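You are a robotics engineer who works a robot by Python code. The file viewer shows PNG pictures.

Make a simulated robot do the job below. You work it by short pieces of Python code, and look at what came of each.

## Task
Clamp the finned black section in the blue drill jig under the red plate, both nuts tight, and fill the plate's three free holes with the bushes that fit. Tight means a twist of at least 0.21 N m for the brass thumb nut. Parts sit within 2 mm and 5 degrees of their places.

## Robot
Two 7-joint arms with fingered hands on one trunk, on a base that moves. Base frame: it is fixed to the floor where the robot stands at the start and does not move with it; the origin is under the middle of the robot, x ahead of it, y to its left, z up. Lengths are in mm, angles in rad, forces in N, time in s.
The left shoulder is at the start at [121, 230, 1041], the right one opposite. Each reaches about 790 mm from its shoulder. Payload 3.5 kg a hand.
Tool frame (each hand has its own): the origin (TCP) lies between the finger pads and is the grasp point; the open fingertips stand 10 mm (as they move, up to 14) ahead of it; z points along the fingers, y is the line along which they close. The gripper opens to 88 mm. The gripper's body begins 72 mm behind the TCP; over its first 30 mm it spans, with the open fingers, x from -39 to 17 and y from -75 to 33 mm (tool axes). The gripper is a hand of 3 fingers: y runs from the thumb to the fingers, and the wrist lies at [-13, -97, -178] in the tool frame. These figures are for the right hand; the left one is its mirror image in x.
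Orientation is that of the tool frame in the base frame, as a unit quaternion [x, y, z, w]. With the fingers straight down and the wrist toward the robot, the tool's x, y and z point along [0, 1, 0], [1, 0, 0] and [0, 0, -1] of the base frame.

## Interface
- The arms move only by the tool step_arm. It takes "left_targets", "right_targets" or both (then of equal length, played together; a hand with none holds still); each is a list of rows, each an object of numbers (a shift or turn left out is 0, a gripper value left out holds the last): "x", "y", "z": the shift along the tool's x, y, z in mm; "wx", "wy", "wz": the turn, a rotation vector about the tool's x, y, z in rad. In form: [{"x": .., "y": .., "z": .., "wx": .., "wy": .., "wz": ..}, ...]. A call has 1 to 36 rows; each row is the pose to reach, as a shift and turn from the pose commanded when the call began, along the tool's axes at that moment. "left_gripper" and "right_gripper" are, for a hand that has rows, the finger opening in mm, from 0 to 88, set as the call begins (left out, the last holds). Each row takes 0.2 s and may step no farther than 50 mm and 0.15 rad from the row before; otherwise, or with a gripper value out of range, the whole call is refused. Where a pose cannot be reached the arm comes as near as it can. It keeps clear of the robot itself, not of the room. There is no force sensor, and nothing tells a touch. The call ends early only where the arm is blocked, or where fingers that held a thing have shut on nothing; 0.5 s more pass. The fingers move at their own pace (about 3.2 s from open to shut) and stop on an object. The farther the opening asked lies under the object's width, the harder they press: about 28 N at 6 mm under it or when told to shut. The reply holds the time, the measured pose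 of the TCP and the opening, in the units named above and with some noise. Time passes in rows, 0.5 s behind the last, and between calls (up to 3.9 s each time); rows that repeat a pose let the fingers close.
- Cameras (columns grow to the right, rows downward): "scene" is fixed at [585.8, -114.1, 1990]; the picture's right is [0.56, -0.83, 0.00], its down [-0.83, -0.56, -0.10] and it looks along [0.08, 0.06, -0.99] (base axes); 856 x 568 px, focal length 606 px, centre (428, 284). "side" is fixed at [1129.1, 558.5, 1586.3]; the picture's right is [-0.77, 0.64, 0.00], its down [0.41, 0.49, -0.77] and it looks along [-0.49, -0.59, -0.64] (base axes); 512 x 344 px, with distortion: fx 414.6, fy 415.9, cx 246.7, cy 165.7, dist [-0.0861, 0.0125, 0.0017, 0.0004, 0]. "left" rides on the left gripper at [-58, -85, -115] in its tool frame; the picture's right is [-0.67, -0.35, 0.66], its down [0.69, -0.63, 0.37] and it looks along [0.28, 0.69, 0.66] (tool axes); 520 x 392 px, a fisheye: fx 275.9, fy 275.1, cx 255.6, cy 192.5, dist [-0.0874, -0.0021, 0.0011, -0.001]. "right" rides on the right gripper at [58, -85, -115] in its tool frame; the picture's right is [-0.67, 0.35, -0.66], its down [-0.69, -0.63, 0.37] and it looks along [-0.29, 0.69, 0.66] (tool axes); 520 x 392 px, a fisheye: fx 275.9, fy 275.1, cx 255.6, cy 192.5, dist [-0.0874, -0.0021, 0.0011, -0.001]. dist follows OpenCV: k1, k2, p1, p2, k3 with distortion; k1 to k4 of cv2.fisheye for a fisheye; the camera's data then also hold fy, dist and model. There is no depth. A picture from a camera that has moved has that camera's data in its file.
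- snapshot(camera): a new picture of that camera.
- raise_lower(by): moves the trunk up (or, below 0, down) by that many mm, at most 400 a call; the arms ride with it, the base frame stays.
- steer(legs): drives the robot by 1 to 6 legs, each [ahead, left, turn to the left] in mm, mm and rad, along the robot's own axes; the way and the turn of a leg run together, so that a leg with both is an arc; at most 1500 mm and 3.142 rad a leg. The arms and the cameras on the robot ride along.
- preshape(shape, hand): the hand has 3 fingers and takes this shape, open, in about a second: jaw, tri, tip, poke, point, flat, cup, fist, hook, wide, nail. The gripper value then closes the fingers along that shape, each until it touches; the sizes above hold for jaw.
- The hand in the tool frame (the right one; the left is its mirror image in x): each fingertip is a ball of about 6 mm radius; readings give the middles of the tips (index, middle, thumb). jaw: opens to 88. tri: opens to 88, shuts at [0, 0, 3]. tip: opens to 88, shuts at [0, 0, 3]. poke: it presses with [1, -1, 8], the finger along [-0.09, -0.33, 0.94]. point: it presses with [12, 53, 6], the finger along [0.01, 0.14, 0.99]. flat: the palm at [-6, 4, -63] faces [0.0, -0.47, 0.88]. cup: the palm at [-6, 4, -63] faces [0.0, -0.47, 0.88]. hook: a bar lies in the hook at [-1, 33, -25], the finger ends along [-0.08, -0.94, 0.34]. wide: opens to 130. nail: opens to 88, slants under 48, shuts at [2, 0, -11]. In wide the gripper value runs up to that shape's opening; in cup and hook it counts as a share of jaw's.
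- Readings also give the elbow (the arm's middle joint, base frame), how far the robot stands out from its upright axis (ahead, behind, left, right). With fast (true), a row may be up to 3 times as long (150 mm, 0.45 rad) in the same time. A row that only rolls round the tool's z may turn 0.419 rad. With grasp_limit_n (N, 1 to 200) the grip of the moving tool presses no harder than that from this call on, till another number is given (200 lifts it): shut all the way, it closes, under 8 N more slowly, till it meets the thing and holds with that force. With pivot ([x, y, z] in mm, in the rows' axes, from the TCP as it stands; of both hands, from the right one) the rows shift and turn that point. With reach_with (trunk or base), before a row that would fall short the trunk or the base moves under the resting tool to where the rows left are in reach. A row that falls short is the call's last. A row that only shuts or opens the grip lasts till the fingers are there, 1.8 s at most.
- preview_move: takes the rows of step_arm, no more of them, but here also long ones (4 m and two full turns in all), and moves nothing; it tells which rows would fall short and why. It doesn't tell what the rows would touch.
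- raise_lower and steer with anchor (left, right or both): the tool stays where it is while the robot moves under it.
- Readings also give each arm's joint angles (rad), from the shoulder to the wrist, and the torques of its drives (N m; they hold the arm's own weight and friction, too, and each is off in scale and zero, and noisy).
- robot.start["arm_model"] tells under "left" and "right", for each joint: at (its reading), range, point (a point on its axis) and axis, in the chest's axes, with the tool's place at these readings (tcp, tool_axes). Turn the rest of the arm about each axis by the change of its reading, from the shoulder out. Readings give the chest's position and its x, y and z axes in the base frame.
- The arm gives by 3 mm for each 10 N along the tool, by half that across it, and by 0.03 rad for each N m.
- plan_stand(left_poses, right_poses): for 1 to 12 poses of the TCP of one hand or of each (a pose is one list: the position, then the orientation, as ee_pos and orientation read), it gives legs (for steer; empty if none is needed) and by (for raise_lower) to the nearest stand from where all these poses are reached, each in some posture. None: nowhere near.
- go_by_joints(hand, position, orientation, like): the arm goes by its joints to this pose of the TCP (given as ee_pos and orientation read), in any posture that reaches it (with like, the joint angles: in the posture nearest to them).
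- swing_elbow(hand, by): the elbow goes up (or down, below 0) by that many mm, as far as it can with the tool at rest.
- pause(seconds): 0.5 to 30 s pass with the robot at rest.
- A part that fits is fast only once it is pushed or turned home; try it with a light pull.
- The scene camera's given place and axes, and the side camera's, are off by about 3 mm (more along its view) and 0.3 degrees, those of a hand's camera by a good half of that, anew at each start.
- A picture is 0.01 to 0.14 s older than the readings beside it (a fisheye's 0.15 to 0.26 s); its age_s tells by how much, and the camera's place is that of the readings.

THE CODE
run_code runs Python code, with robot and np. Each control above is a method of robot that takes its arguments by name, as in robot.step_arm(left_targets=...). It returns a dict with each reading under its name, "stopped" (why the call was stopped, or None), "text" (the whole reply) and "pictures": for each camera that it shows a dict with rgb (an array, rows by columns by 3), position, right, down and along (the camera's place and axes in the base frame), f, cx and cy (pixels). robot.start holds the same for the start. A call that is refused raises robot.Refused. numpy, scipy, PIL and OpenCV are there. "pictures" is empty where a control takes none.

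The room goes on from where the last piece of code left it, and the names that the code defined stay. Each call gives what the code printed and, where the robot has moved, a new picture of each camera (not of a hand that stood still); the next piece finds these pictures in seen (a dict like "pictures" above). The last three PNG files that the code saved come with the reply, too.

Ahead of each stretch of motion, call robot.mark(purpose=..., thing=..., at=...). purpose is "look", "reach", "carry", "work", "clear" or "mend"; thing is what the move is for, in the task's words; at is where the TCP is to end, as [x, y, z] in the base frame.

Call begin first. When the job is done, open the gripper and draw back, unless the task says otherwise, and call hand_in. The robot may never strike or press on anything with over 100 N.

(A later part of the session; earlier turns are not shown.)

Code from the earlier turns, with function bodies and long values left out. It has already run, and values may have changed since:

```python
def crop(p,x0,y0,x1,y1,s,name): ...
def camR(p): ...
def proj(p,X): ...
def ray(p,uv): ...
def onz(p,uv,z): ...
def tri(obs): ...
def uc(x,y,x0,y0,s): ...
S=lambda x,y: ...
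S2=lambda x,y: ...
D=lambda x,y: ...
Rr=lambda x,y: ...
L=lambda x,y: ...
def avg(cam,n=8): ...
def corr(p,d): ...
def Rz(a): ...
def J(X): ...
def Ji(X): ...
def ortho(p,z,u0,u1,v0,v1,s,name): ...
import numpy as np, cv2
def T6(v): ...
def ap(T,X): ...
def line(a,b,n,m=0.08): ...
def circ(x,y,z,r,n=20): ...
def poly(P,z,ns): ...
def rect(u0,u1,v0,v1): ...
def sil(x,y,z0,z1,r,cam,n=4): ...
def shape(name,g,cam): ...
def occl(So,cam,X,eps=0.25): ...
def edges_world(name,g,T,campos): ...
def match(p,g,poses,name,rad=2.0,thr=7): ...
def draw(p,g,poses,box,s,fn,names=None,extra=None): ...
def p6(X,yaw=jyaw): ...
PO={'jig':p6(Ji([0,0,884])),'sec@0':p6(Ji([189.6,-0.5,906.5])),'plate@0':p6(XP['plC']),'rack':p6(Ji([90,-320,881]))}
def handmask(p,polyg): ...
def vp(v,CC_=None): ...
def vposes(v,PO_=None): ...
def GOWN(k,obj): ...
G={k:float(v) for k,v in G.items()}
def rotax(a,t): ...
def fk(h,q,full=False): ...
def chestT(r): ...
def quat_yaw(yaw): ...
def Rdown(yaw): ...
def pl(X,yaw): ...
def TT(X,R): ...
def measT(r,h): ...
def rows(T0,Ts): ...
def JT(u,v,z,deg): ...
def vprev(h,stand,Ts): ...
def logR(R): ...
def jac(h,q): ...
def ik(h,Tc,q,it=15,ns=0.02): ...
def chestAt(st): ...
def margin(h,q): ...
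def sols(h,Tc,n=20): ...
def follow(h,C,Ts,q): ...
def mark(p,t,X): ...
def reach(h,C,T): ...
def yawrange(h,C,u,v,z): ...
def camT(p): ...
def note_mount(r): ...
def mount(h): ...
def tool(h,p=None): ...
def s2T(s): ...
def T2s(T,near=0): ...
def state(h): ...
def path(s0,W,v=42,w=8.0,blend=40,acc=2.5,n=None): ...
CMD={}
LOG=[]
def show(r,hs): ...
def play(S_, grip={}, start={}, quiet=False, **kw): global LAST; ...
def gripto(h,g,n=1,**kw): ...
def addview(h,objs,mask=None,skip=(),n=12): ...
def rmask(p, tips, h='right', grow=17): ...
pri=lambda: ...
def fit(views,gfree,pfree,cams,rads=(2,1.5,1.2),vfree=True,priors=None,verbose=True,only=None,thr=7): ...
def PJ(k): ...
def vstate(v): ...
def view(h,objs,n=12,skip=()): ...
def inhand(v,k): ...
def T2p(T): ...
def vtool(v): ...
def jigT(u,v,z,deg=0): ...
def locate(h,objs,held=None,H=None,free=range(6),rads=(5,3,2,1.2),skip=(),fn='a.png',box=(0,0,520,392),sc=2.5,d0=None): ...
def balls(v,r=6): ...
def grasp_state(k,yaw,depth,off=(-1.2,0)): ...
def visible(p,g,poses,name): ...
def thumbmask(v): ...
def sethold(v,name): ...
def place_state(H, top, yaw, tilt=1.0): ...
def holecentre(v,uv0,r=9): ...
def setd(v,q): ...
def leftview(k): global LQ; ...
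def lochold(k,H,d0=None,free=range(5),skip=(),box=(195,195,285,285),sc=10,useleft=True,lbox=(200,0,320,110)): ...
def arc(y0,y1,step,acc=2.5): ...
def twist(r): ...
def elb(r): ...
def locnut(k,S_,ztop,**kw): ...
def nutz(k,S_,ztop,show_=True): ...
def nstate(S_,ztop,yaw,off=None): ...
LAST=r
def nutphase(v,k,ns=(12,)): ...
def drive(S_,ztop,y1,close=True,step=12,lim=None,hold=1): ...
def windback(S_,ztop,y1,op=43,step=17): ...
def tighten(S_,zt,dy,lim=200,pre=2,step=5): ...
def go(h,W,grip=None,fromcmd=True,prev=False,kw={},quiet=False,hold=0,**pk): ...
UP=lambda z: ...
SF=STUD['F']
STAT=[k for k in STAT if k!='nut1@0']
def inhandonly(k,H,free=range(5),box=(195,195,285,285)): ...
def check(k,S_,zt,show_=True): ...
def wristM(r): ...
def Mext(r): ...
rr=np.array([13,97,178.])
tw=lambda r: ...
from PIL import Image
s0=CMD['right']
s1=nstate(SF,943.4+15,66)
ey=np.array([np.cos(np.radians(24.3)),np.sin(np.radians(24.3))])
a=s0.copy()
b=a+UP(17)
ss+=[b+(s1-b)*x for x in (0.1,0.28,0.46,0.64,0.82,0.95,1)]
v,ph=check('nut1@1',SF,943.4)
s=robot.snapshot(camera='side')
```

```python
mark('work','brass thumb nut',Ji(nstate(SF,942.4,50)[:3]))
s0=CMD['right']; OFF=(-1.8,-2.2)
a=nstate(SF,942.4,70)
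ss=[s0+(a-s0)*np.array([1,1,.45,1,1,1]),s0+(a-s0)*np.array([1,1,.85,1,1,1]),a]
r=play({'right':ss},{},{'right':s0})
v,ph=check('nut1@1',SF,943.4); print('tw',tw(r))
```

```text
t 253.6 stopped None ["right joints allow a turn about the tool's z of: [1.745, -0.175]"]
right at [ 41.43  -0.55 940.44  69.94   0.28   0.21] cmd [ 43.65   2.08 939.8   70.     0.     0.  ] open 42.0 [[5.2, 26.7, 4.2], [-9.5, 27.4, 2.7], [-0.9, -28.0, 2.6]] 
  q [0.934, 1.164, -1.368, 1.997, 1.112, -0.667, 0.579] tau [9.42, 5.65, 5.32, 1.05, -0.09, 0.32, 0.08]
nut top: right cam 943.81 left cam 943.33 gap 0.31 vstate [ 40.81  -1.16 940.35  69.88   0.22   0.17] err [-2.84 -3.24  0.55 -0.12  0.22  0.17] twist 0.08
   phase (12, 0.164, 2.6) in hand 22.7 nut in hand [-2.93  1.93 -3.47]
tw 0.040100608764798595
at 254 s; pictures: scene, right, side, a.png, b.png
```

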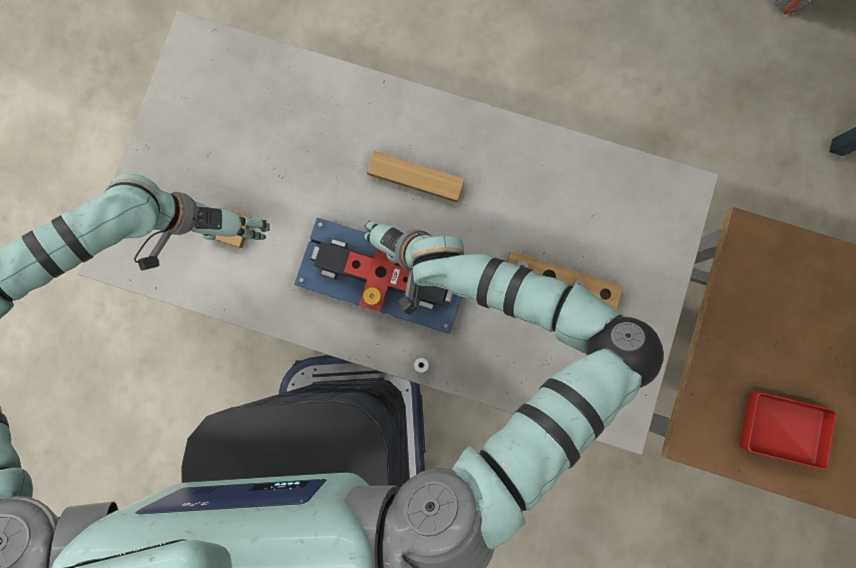

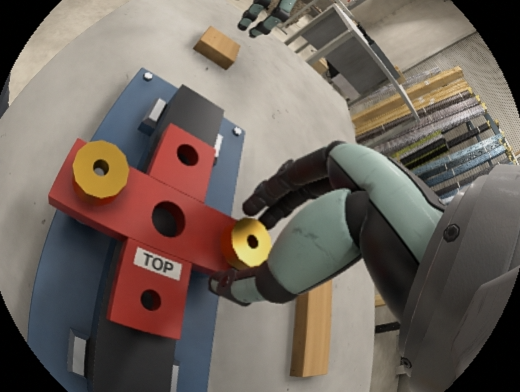

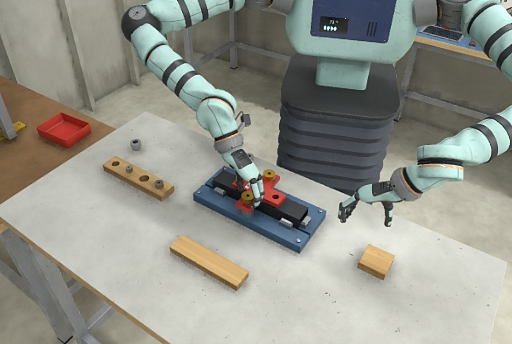

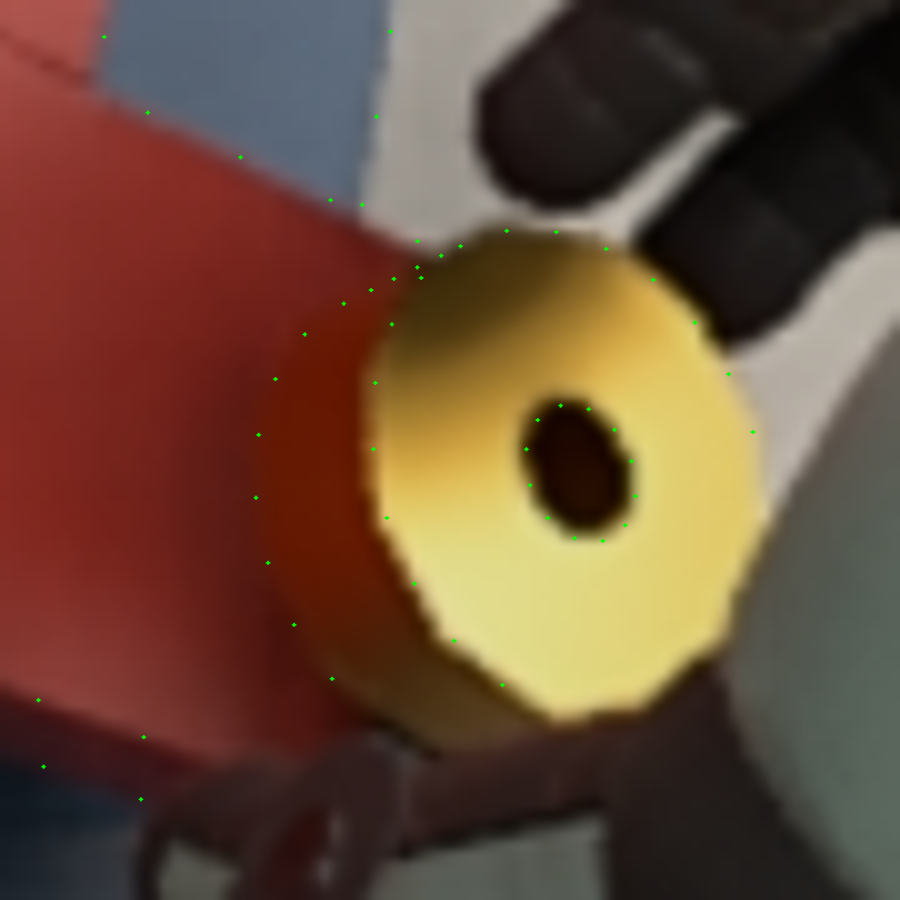

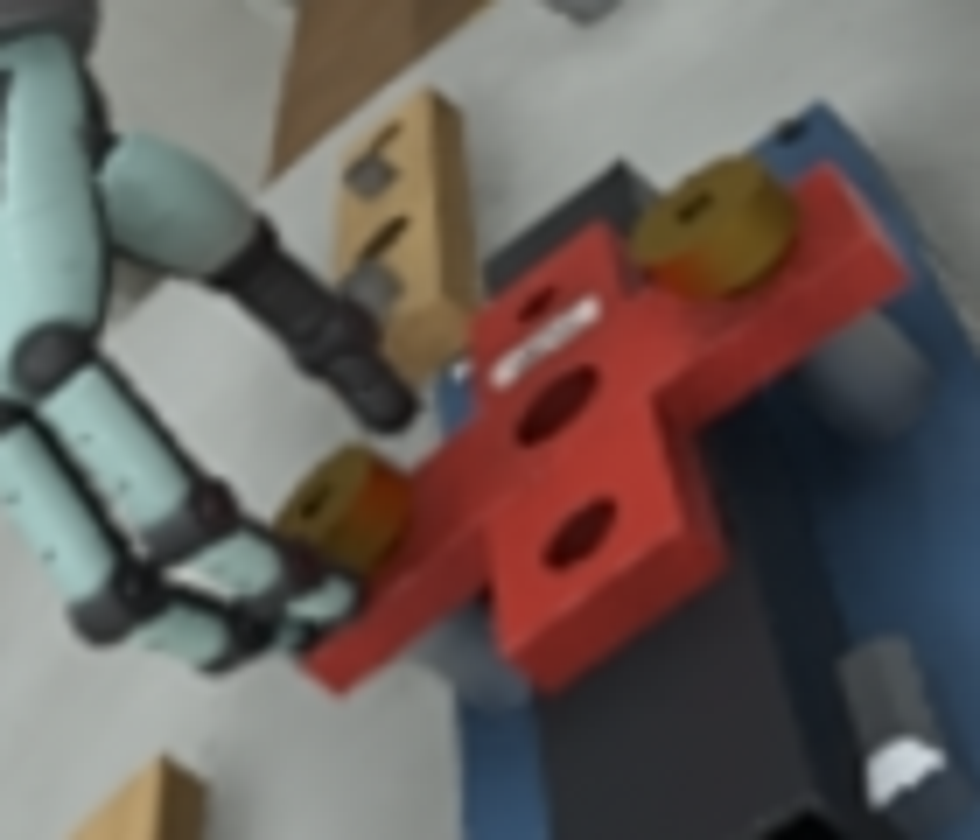

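```python
CMD['right']=np.r_[vstate(v)[:3],70,0,0]; s0=CMD['right']
OFF=(-2.5,-0.6)
a=nstate(SF,942.9,70)
ss=[a]*5+[nstate(SF,942.9,70-d,(o,-0.6)) for d,o in ((3,-2.3),(8,-1.8),(12,-1.3),(14,-1.0))]
r=play({'right':ss},{'right':0},{'right':s0},grasp_limit_n=14)
v,ph=check('nut1@1',SF,943.4); print('tw',tw(r),Mext(r))
```

```text
t 255.7 stopped None ["right joints allow a turn about the tool's z of: [1.396, -0.349]"]
right at [ 41.51   0.34 940.17  56.58   0.12  -0.02] cmd [ 44.1    0.45 940.3   56.     0.     0.  ] open 21.6 [[6.5, 15.0, 2.7], [-9.5, 18.1, 2.5], [-2.9, -17.1, 1.7]] 
  q [0.855, 1.129, -1.285, 2.053, 0.904, -0.866, 1.012] tau [9.13, 8.1, 5.84, -0.46, -0.64, -0.56, 0.0]
nut top: right cam 943.47 left cam 943.39 gap -0.03 vstate [ 41.49   2.03 940.04  58.6   -0.06   0.24] err [-2.61  1.58 -0.26  2.6  -0.06  0.24] twist 0.14
   phase (12, 0.176, 28.5) in hand 29.9 nut in hand [-3.64 -0.36 -3.45]
tw 0.11292898455011022 [ 0.07 -0.82  0.56]
at 256 s; pictures: scene, right, side, a.png, b.png
```

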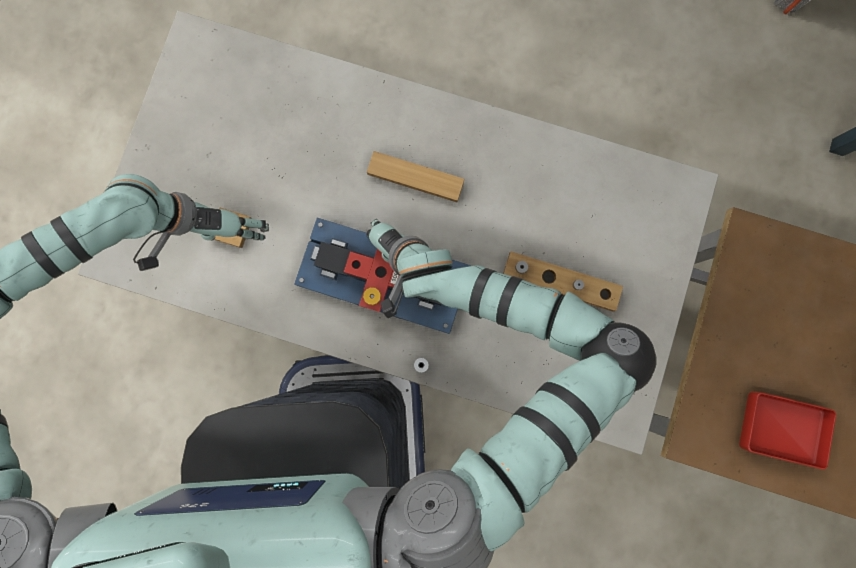

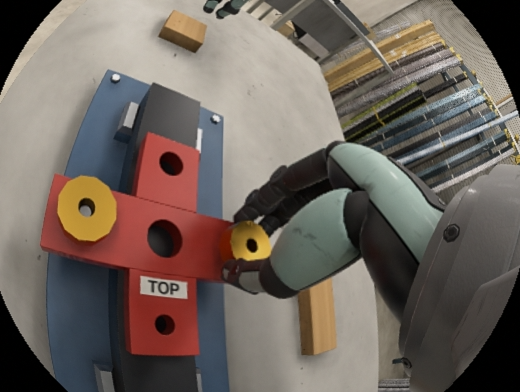

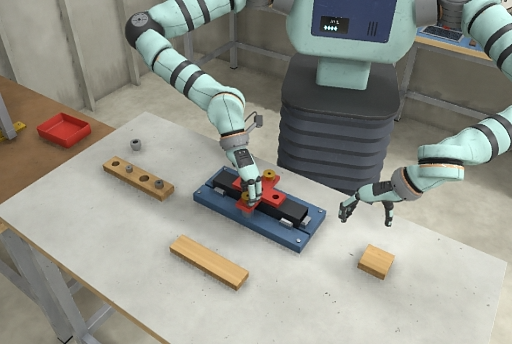

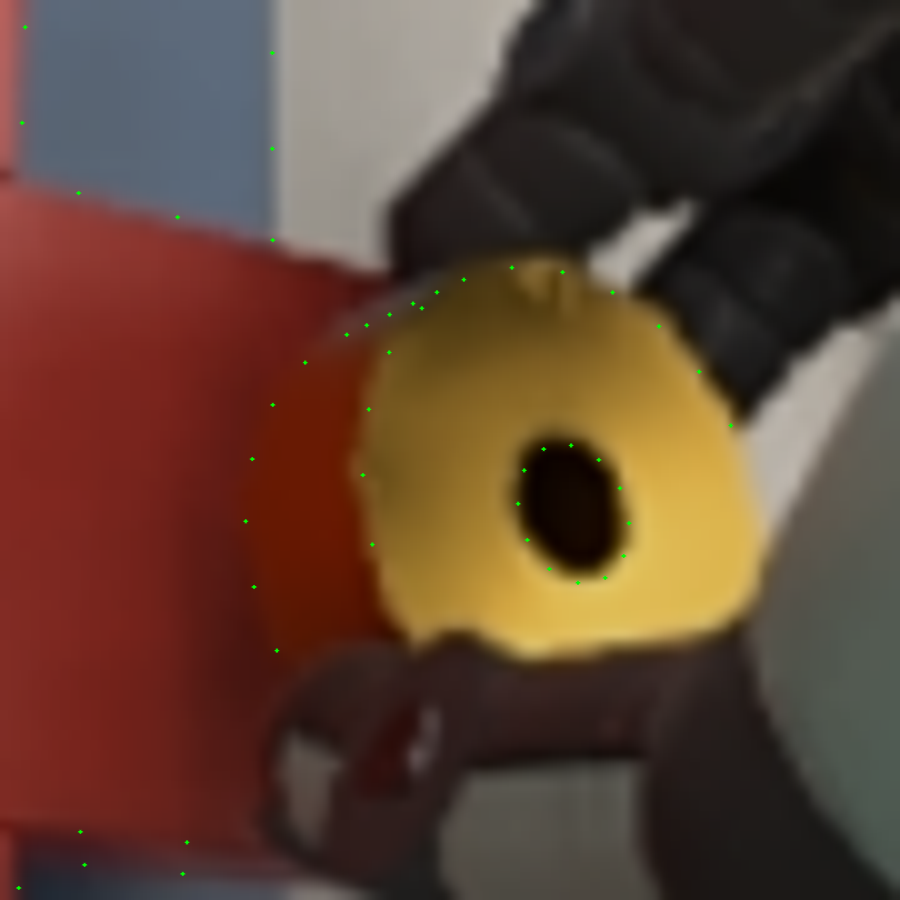

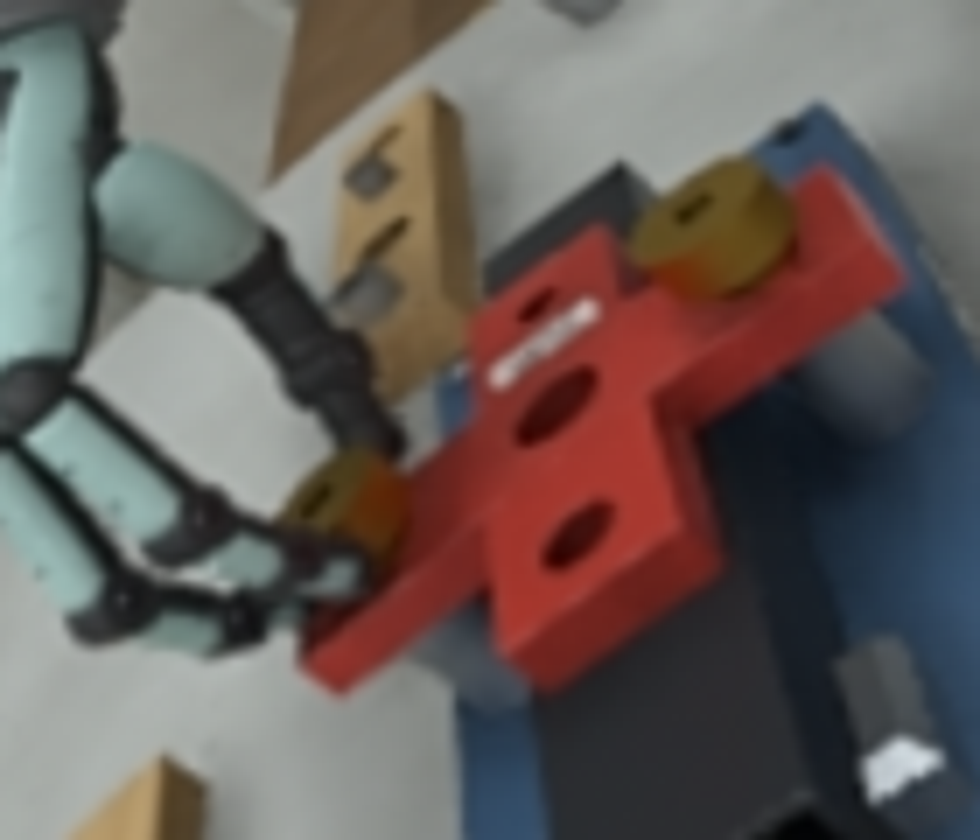

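```python
s0=CMD['right']
ss=[nstate(SF,942.9,56-d,(o,-0.6)) for d,o in ((1,-0.5),(4,0.2),(9,0.8),(14,1.2))]
r=play({'right':ss},{'right':0},{'right':s0},grasp_limit_n=200)
v,ph=check('nut1@1',SF,943.4); print('tw',tw(r),Mext(r))
```

```text
t 256.8 stopped None ["right joints allow a turn about the tool's z of: [1.222, -0.524]"]
right at [ 40.88   1.89 940.94  42.98   0.49   0.36] cmd [ 45.84  -1.09 940.3   42.     0.     0.  ] open 16.4 [[8.1, 12.4, 2.7], [-10.0, 17.3, 2.8], [-5.5, -17.5, 1.8]] 
  q [0.785, 1.08, -1.21, 2.093, 0.822, -1.098, 1.349] tau [10.07, 12.93, 7.68, -3.56, -1.82, -1.98, 0.01]
nut top: right cam 943.39 left cam 943.17 gap -0.12 vstate [ 41.04   2.9  940.1   45.14   0.25   0.19] err [-4.8   3.99 -0.2   3.14  0.25  0.19] twist 0.36
   phase (12, 0.182, 0.8) in hand 15.7 nut in hand [-4.57  0.38 -3.31]
tw 0.3430526471168532 [-0.71 -2.14  1.56]
at 257 s; pictures: scene, right, side, a.png, b.png
```

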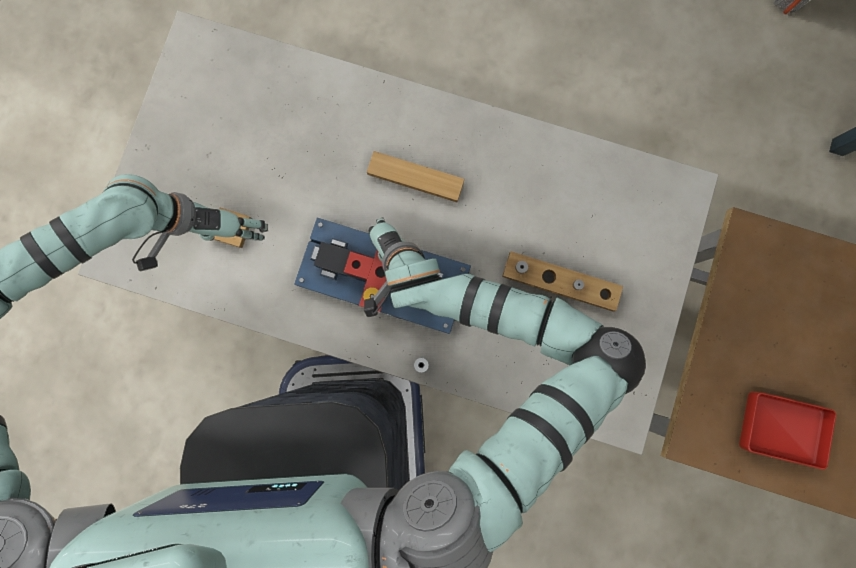

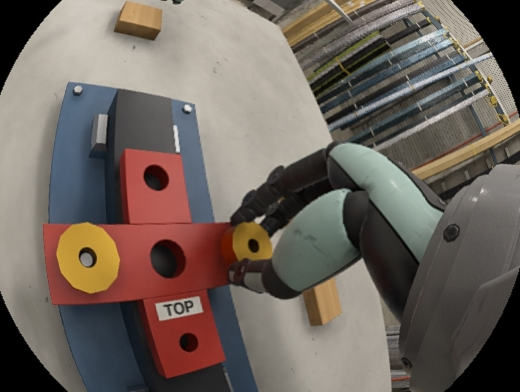

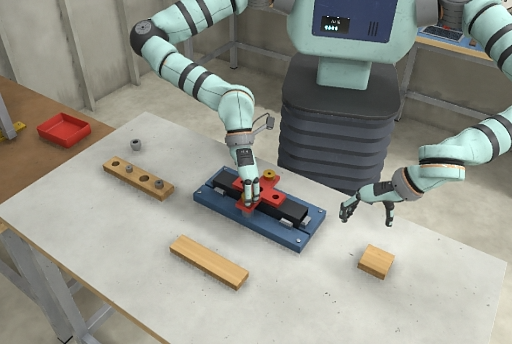

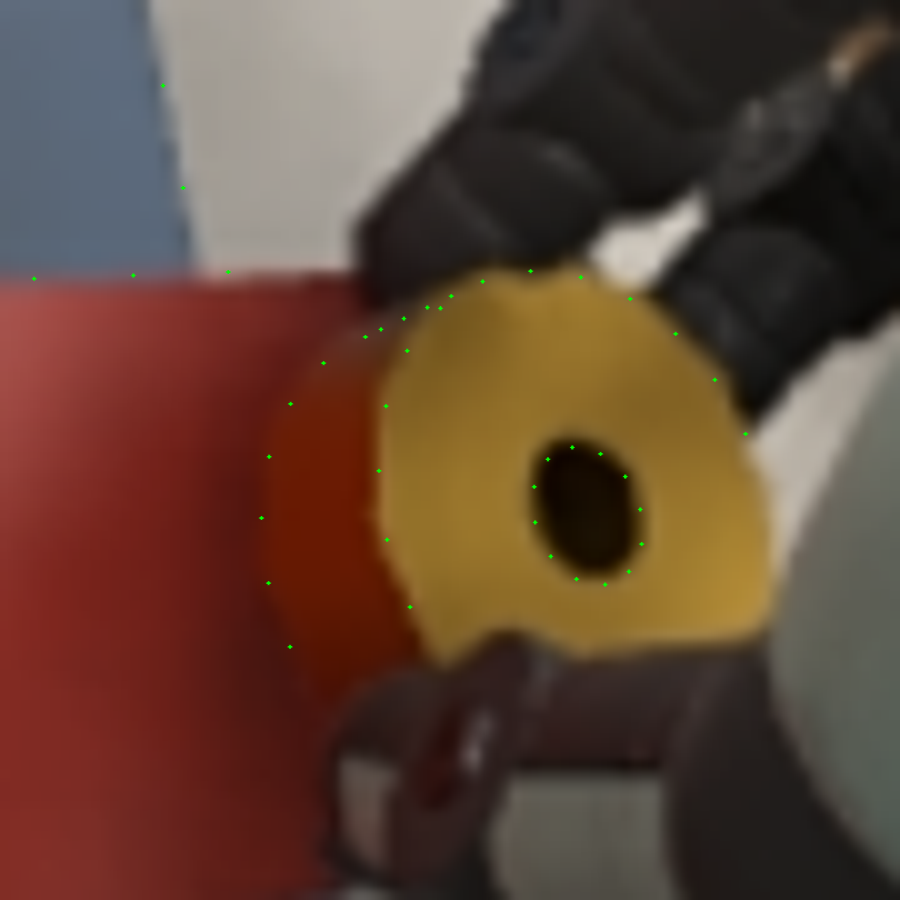

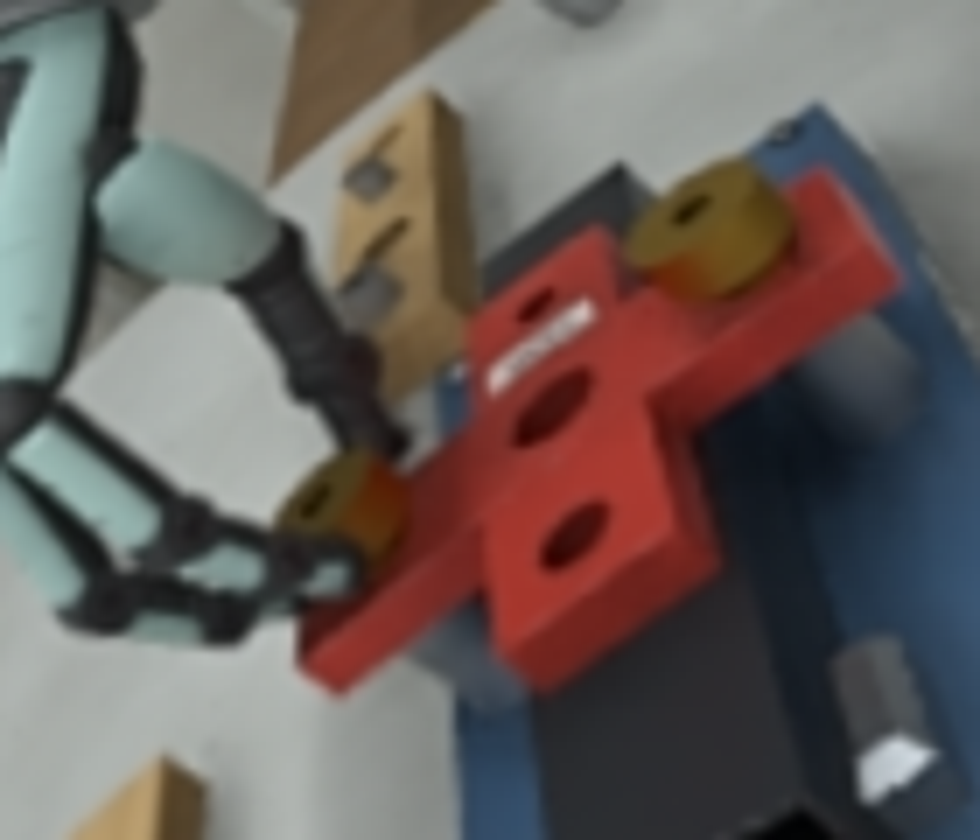

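```python
a,t=wristM(r); print('coef',np.linalg.solve(a.T,rr/178),t)
s0=CMD['right']
ss=[nstate(SF,942.9,42-d,(o,-0.3)) for d,o in ((3.5,1.8),(7.5,2.3),(9,2.5))]
r=play({'right':ss},{},{'right':s0})
v,ph=check('nut1@1',SF,943.4); print('tw',tw(r),Mext(r))
a,t=wristM(r); print('coef',np.linalg.solve(a.T,rr/178),t)
```

```text
coef [ 0.04 -0.22  1.21] [-1.82 -1.98  0.01]
t 257.8 stopped None ["right joints allow a turn about the tool's z of: [1.047, -0.698]"]
right at [ 40.09   5.17 941.2   34.28   0.3    0.19] cmd [ 46.21  -2.54 940.3   33.     0.     0.  ] open 16.0 [[6.3, 11.1, 4.0], [-10.0, 17.3, 2.8], [11.0, -5.5, -0.5]] 
  q [0.761, 1.035, -1.18, 2.112, 0.808, -1.274, 1.552] tau [6.33, 18.36, 3.9, -3.42, -0.55, -4.1, -0.7]
nut top: right cam 943.81 left cam 943.20 gap 0.31 vstate [ 41.7    2.59 940.03  34.4    0.14   0.3 ] err [-4.51  5.13 -0.27  1.4   0.14  0.3 ] twist 0.03
   phase (12, 0.19, 23.2) in hand 18.8 nut in hand [-4.17  0.58 -3.81]
tw 0.01400812427304644 [ 1.81 -3.94  2.03]
coef [ 0.08 -0.22  1.2 ] [-0.55 -4.1  -0.7 ]
at 258 s; pictures: scene, right, side, a.png, b.png
```

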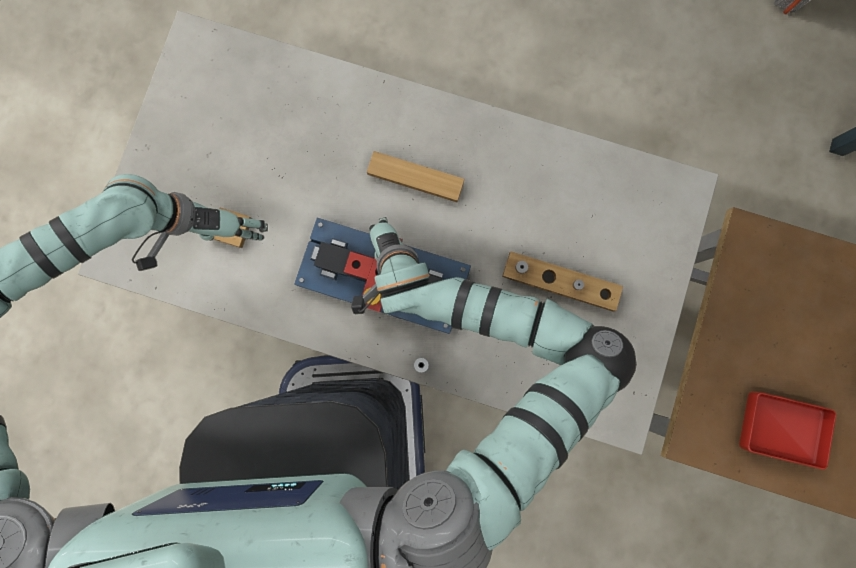

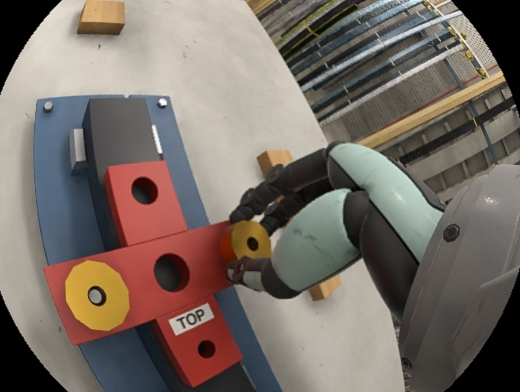

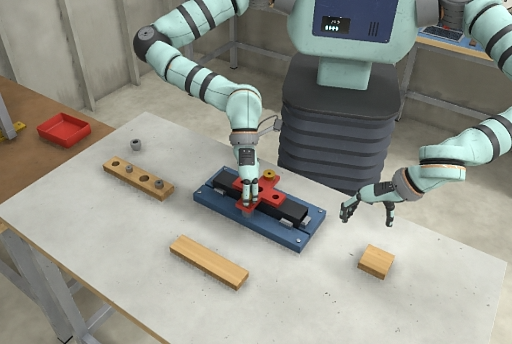

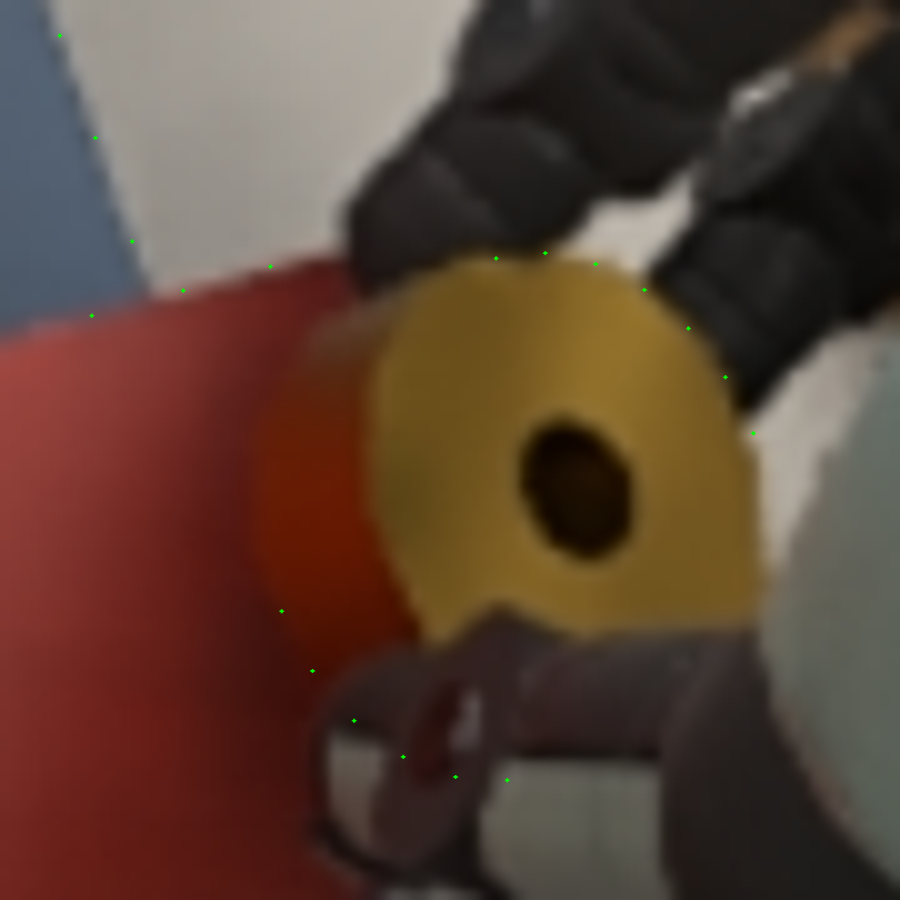

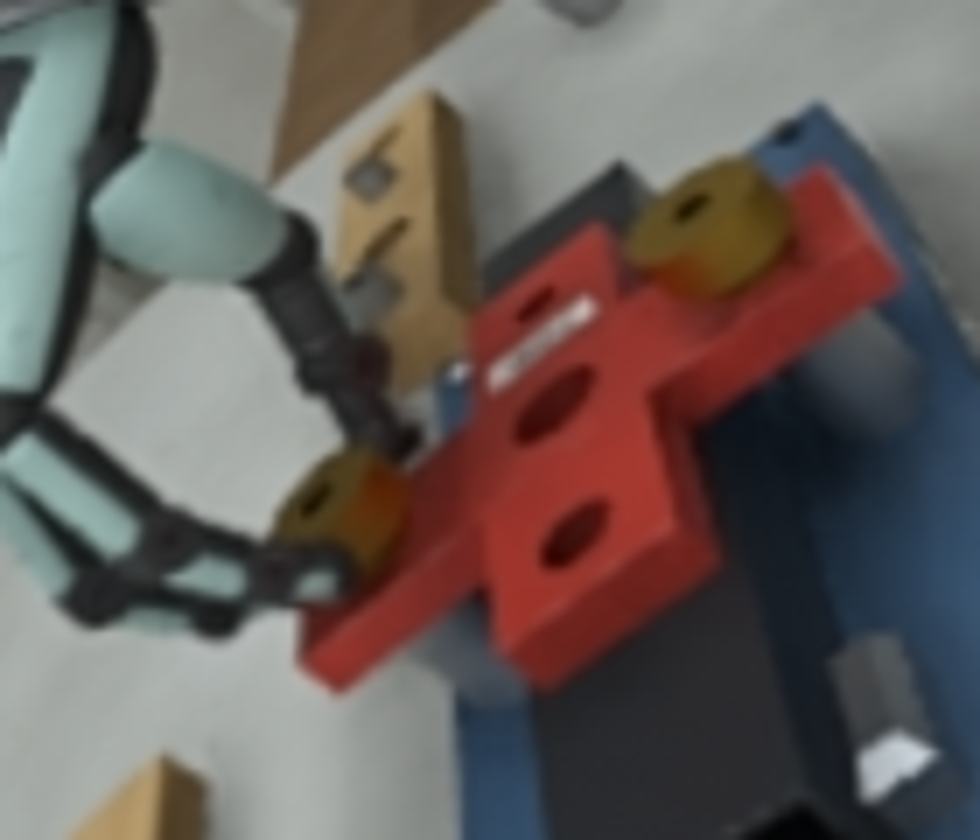

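```python
v,ph=check('nut1@1',SF,943.4)
print({k:np.round(x,2) for k,x in G.items() if k[0]=='b'})
sa=vstate(v)
for yaw in (35,50,65,80):
    g=grasp_state('bushA@0',yaw,2.6,(-2,-0.6))
    W=[np.r_[sa[:2],985,sa[3],0,0],np.r_[g[:2],975,yaw,0,0],g+UP(14)]
    print(yaw,go('right',W,prev=True))
```

```text
nut top: right cam 943.82 left cam 943.20 gap 0.32 vstate [ 41.7    2.6  940.03  34.41   0.13   0.31] err [-4.51  5.14 -0.27  1.41  0.13  0.31] twist 0.03
   phase (12, 0.204, 23.3) in hand 18.9 nut in hand [-4.19  0.61 -3.82]
{'bh': np.float64(12.0), 'brA': np.float64(12.88), 'biA': np.float64(5.27), 'brB': np.float64(10.89), 'biB': np.float64(3.16), 'brC': np.float64(8.93), 'biC': np.float64(1.87), 'brD': np.float64(15.37), 'biD': np.float64(7.6)}
10 right hand would fall short: row 5, 6, 7, 8, 9, 10 (row 5: joint 4 at its end (1 is at the shoulder); short by 19.0 mm and 0.0 rad; another posture of the arm reaches the last pose; with reach_with the robot looks for a place from which the rows are in reach)
right fingertips at the last pose, as now bent (base frame): [[550.0, -106.0, 893.0], [567.0, -112.0, 893.0], [537.0, -117.0, 897.0]]
35 False
10 right hand would fall short: row 5, 6, 7, 8, 9 (row 5: joint 4 at its end (1 is at the shoulder); short by 7.0 mm and 0.017 rad; another posture of the arm reaches the last pose; with reach_with the robot looks for a place from which the rows are in reach)
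right fingertips at the last pose, as now bent (base frame): [[547.0, -107.0, 893.0], [565.0, -108.0, 893.0], [536.0, -120.0, 897.0]]
50 False
10 right hand would fall short: row 6, 7, 8 (row 6: joint 4 at its end (1 is at the shoulder); short by 32.0 mm and 0.087 rad; another posture of the arm reaches the last pose; with reach_with the robot looks for a place from which the rows are in reach)
right fingertips at the last pose, as now bent (base frame): [[543.0, -108.0, 893.0], [561.0, -104.0, 893.0], [537.0, -124.0, 897.0]]
65 False
10 right hand would fall short: row 7 (row 7: joint 4 at its end (1 is at the shoulder); short by 37.0 mm and 0.122 rad; another posture of the arm reaches the last pose; with reach_with the robot looks for a place from which the rows are in reach)
right fingertips at the last pose, as now bent (base frame): [[540.0, -110.0, 893.0], [556.0, -102.0, 893.0], [538.0, -127.0, 897.0]]
80 False
at 258 s; pictures: scene, side, a.png, b.png
```

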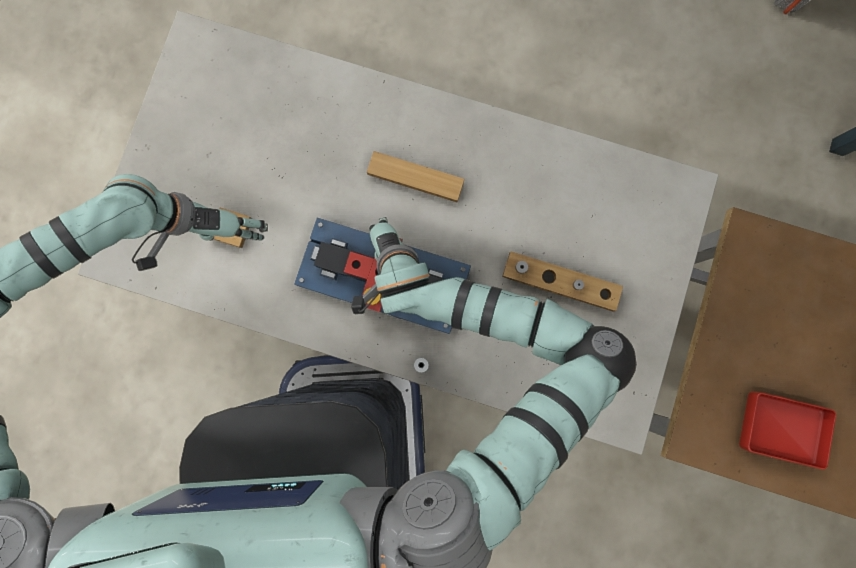

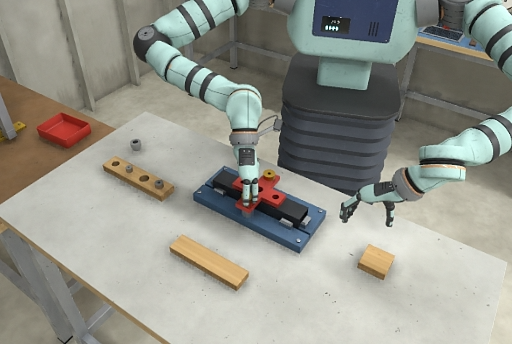

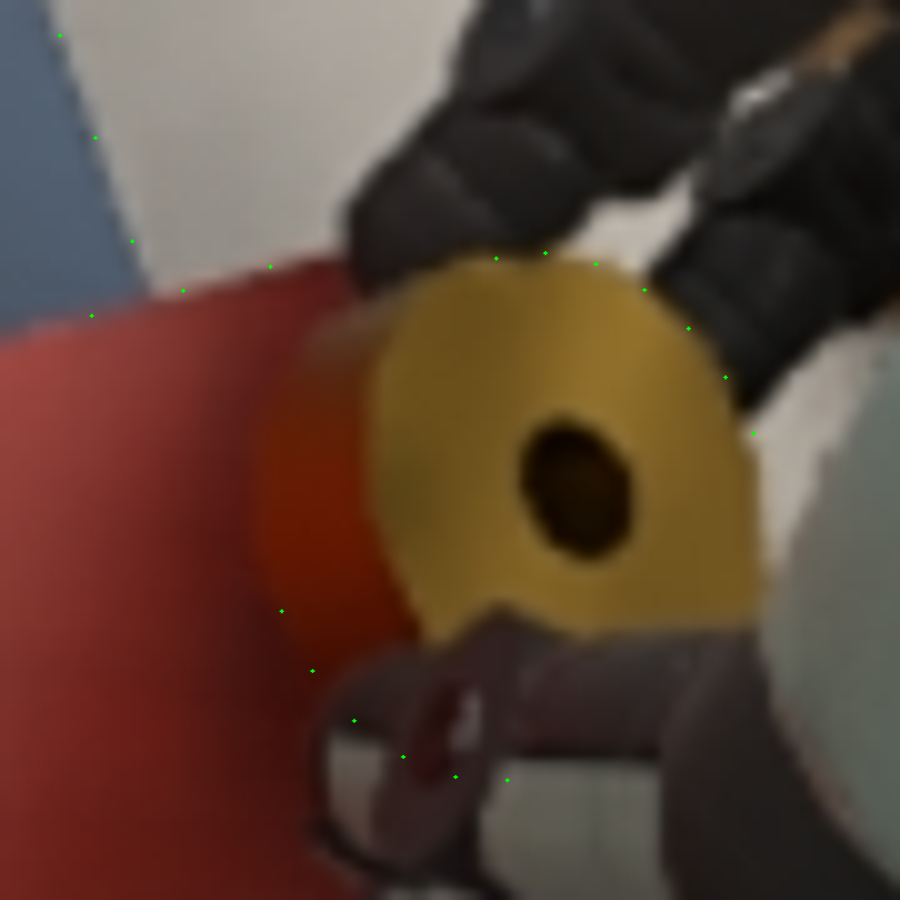

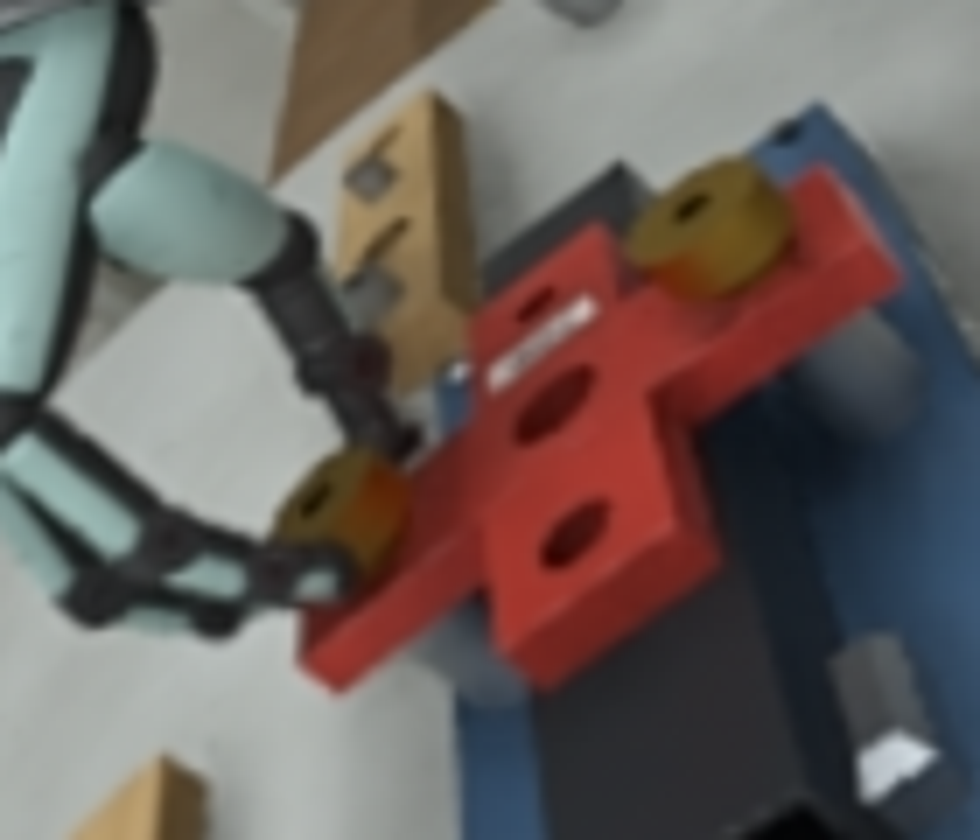

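```python
s0=CMD['right']; a=np.r_[42.5,4.5,940.3,34,0,0]
mark('clear','brass thumb nut',Ji([42,3,962]))
ss=[a,a+UP(1),a+UP(4),a+UP(9),a+UP(15),a+UP(20)+[0,-1,0,2,0,0],a+UP(22)+[0,-1.5,0,3,0,0]]
r=play({'right':ss},{'right':42},{'right':s0})
v,ph=check('nut1@1',SF,943.4)
print('near',nutphase(v,'nut2@2'))
for yaw in (85,95,105,120):
    g=grasp_state('bushA@0',yaw,2.6,(-2,-0.6))
    W=[np.r_[0,-45,968,yaw*0.7,0,0],np.r_[g[:2]+[10,5],935,yaw,0,0],g+UP(14)]
    print(yaw,go('right',W,prev=True))
```

```text
t 259.6 stopped None ["right joints allow a turn about the tool's z of: [1.047, -0.698]"]
right at [ 42.54   2.63 961.91  36.91   0.     0.13] cmd [ 42.5   3.  962.3  37.    0.    0. ] open 42.8 [[5.8, 26.1, 2.5], [-9.1, 27.1, 4.3], [0.4, -28.4, 1.7]] 
  q [0.799, 1.068, -1.162, 2.154, 0.883, -1.286, 1.506] tau [9.08, 5.92, 5.24, 1.81, -0.25, 0.08, 0.08]
nut top: right cam 943.27 left cam 943.41 gap -0.23 vstate [ 43.33   3.38 960.81  36.55  -0.01   0.16] err [ 0.83  0.38 -1.49 -0.45 -0.01  0.16] twist 0.06
   phase (12, 0.132, 19.9) in hand 13.4 nut in hand [-3.58 -0.92 17.53]
near [(12, 0.187, 24.3)]
9 every row is in reach
right fingertips at the last pose, as now bent (base frame): [[538.0, -95.0, 893.0], [552.0, -92.0, 892.0], [554.0, -148.0, 894.0]]
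85 True
10 every row is in reach
right fingertips at the last pose, as now bent (base frame): [[534.0, -98.0, 893.0], [547.0, -92.0, 892.0], [558.0, -147.0, 894.0]]
95 True
11 every row is in reach
right fingertips at the last pose, as now bent (base frame): [[530.0, -101.0, 893.0], [542.0, -94.0, 892.0], [563.0, -145.0, 894.0]]
105 True
13 every row is in reach
right fingertips at the last pose, as now bent (base frame): [[525.0, -107.0, 893.0], [535.0, -97.0, 892.0], [569.0, -141.0, 894.0]]
120 True
at 260 s; pictures: scene, right, side, a.png, b.png
```

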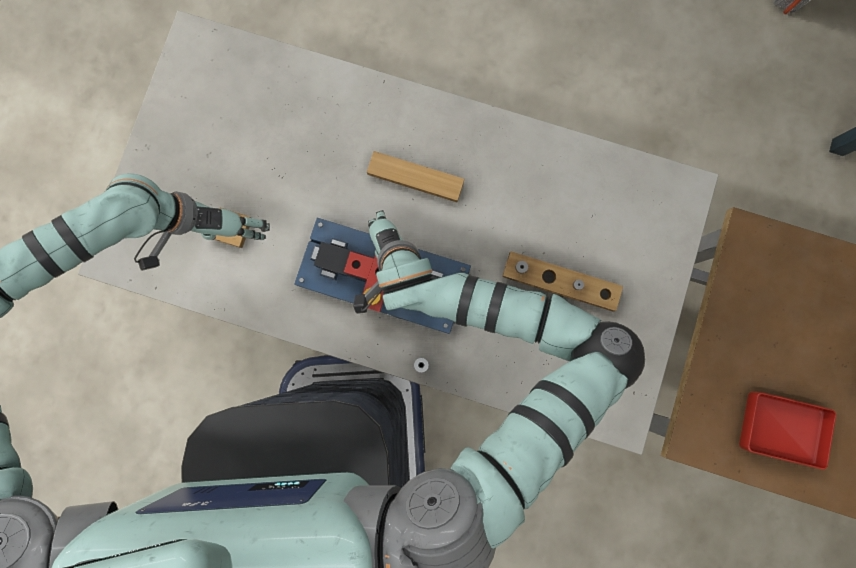

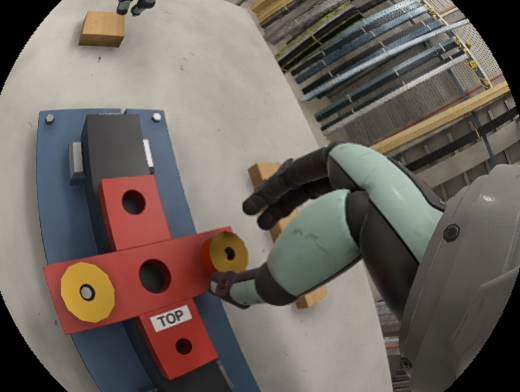

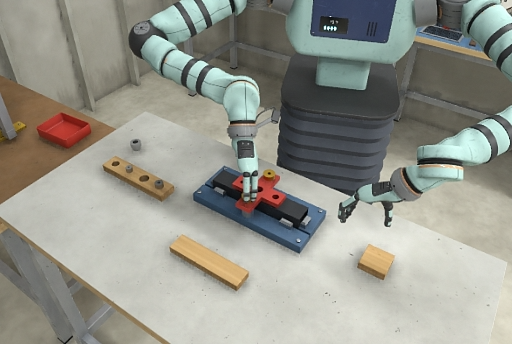

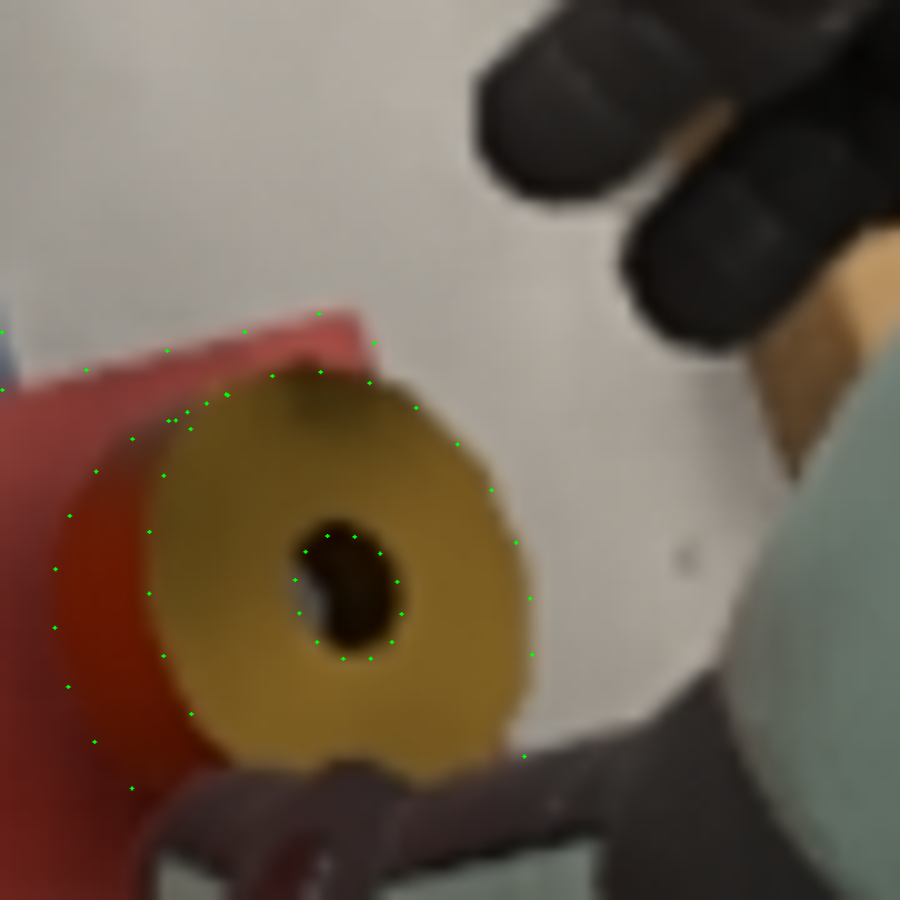

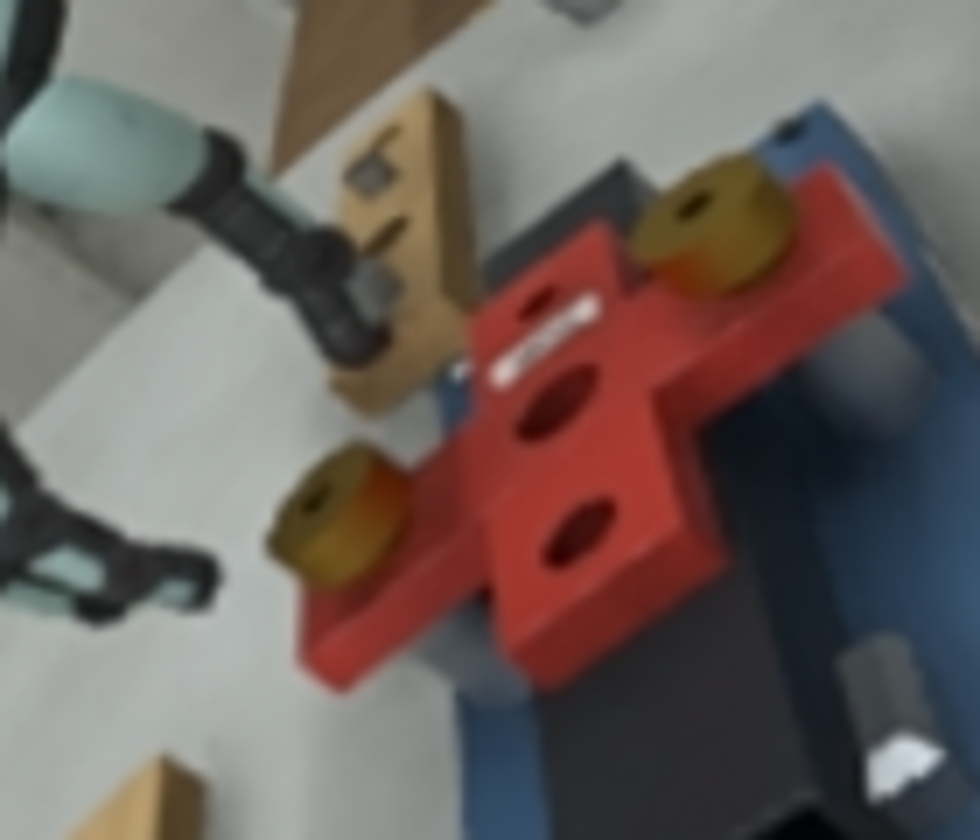

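```python
PO['nut1@2']=p6(Ji([*SF[:2],943.45])); STAT.append('nut1@2'); VJ=[view('right',STAT)]; VJ[0]['d']=v['d'].copy()
g=grasp_state('bushA@0',100,2.6,(-2,-0.6))
W=[np.r_[0,-45,970,68,0,0],np.r_[g[:2]+[6,3],938,100,0,0],g+UP(15)]
mark('reach','bush for the centre hole',Ji(g[:3]))
if go('right',W,prev=True): r=go('right',W,grip=40,hold=1)
v=locate('right',STAT)
fit([v],[],{'bushA@0':[0,1]},[],rads=(2,1.5,1.2),thr=4); print(PJ('bushA@0'),vstate(v),inhand(v,'bushA@0')[:3,3])
draw(vp(v),G,vposes(v),(185,195,285,295),9,'b.png')
```

```text
11 every row is in reach
right fingertips at the last pose, as now bent (base frame): [[532.0, -99.0, 894.0], [544.0, -93.0, 893.0], [561.0, -146.0, 895.0]]
t 262.4 stopped None ["right joints allow a turn about the tool's z of: [1.047, -0.175]"]
right at [-137.88 -118.48  898.41   99.83    0.22    0.27] cmd [-138.57 -117.89  898.32  100.      0.      0.  ] open 40.0 [[4.4, 25.9, 3.4], [-9.4, 25.7, 2.7], [1.0, -26.8, 2.0]] 
  q [0.681, 1.464, -1.606, 2.344, 0.96, -0.358, -0.079] tau [5.39, 7.6, 2.94, 2.55, 0.06, 0.29, 0.08]
n 66 mad px 0.235 [0.23]
 d right [-0.44  0.01  0.82 -1.63 -0.47  4.09] in J [-0.13  0.4  -0.83]
vstate [-138.06 -117.85  897.75  100.03    0.26    0.13] cmd [-138.57 -117.89  898.32  100.      0.      0.  ]
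n 67 mad px 0.214 [0.21]
bushA@0 [-136.4  -117.2   885.92   -0.02    0.      0.  ] sd [0.38 0.52]
 d right [-0.17 -0.56  1.44 -0.34 -2.69 -0.41] in J [-0.32  1.26 -0.85]
[-136.4  -117.2   885.92   -0.02    0.      0.  ] [-138.   -116.99  897.82   99.77    0.36    0.22] [-1.57 -0.56 11.89]
at 262 s; pictures: scene, right, side, a.png, b.png
```

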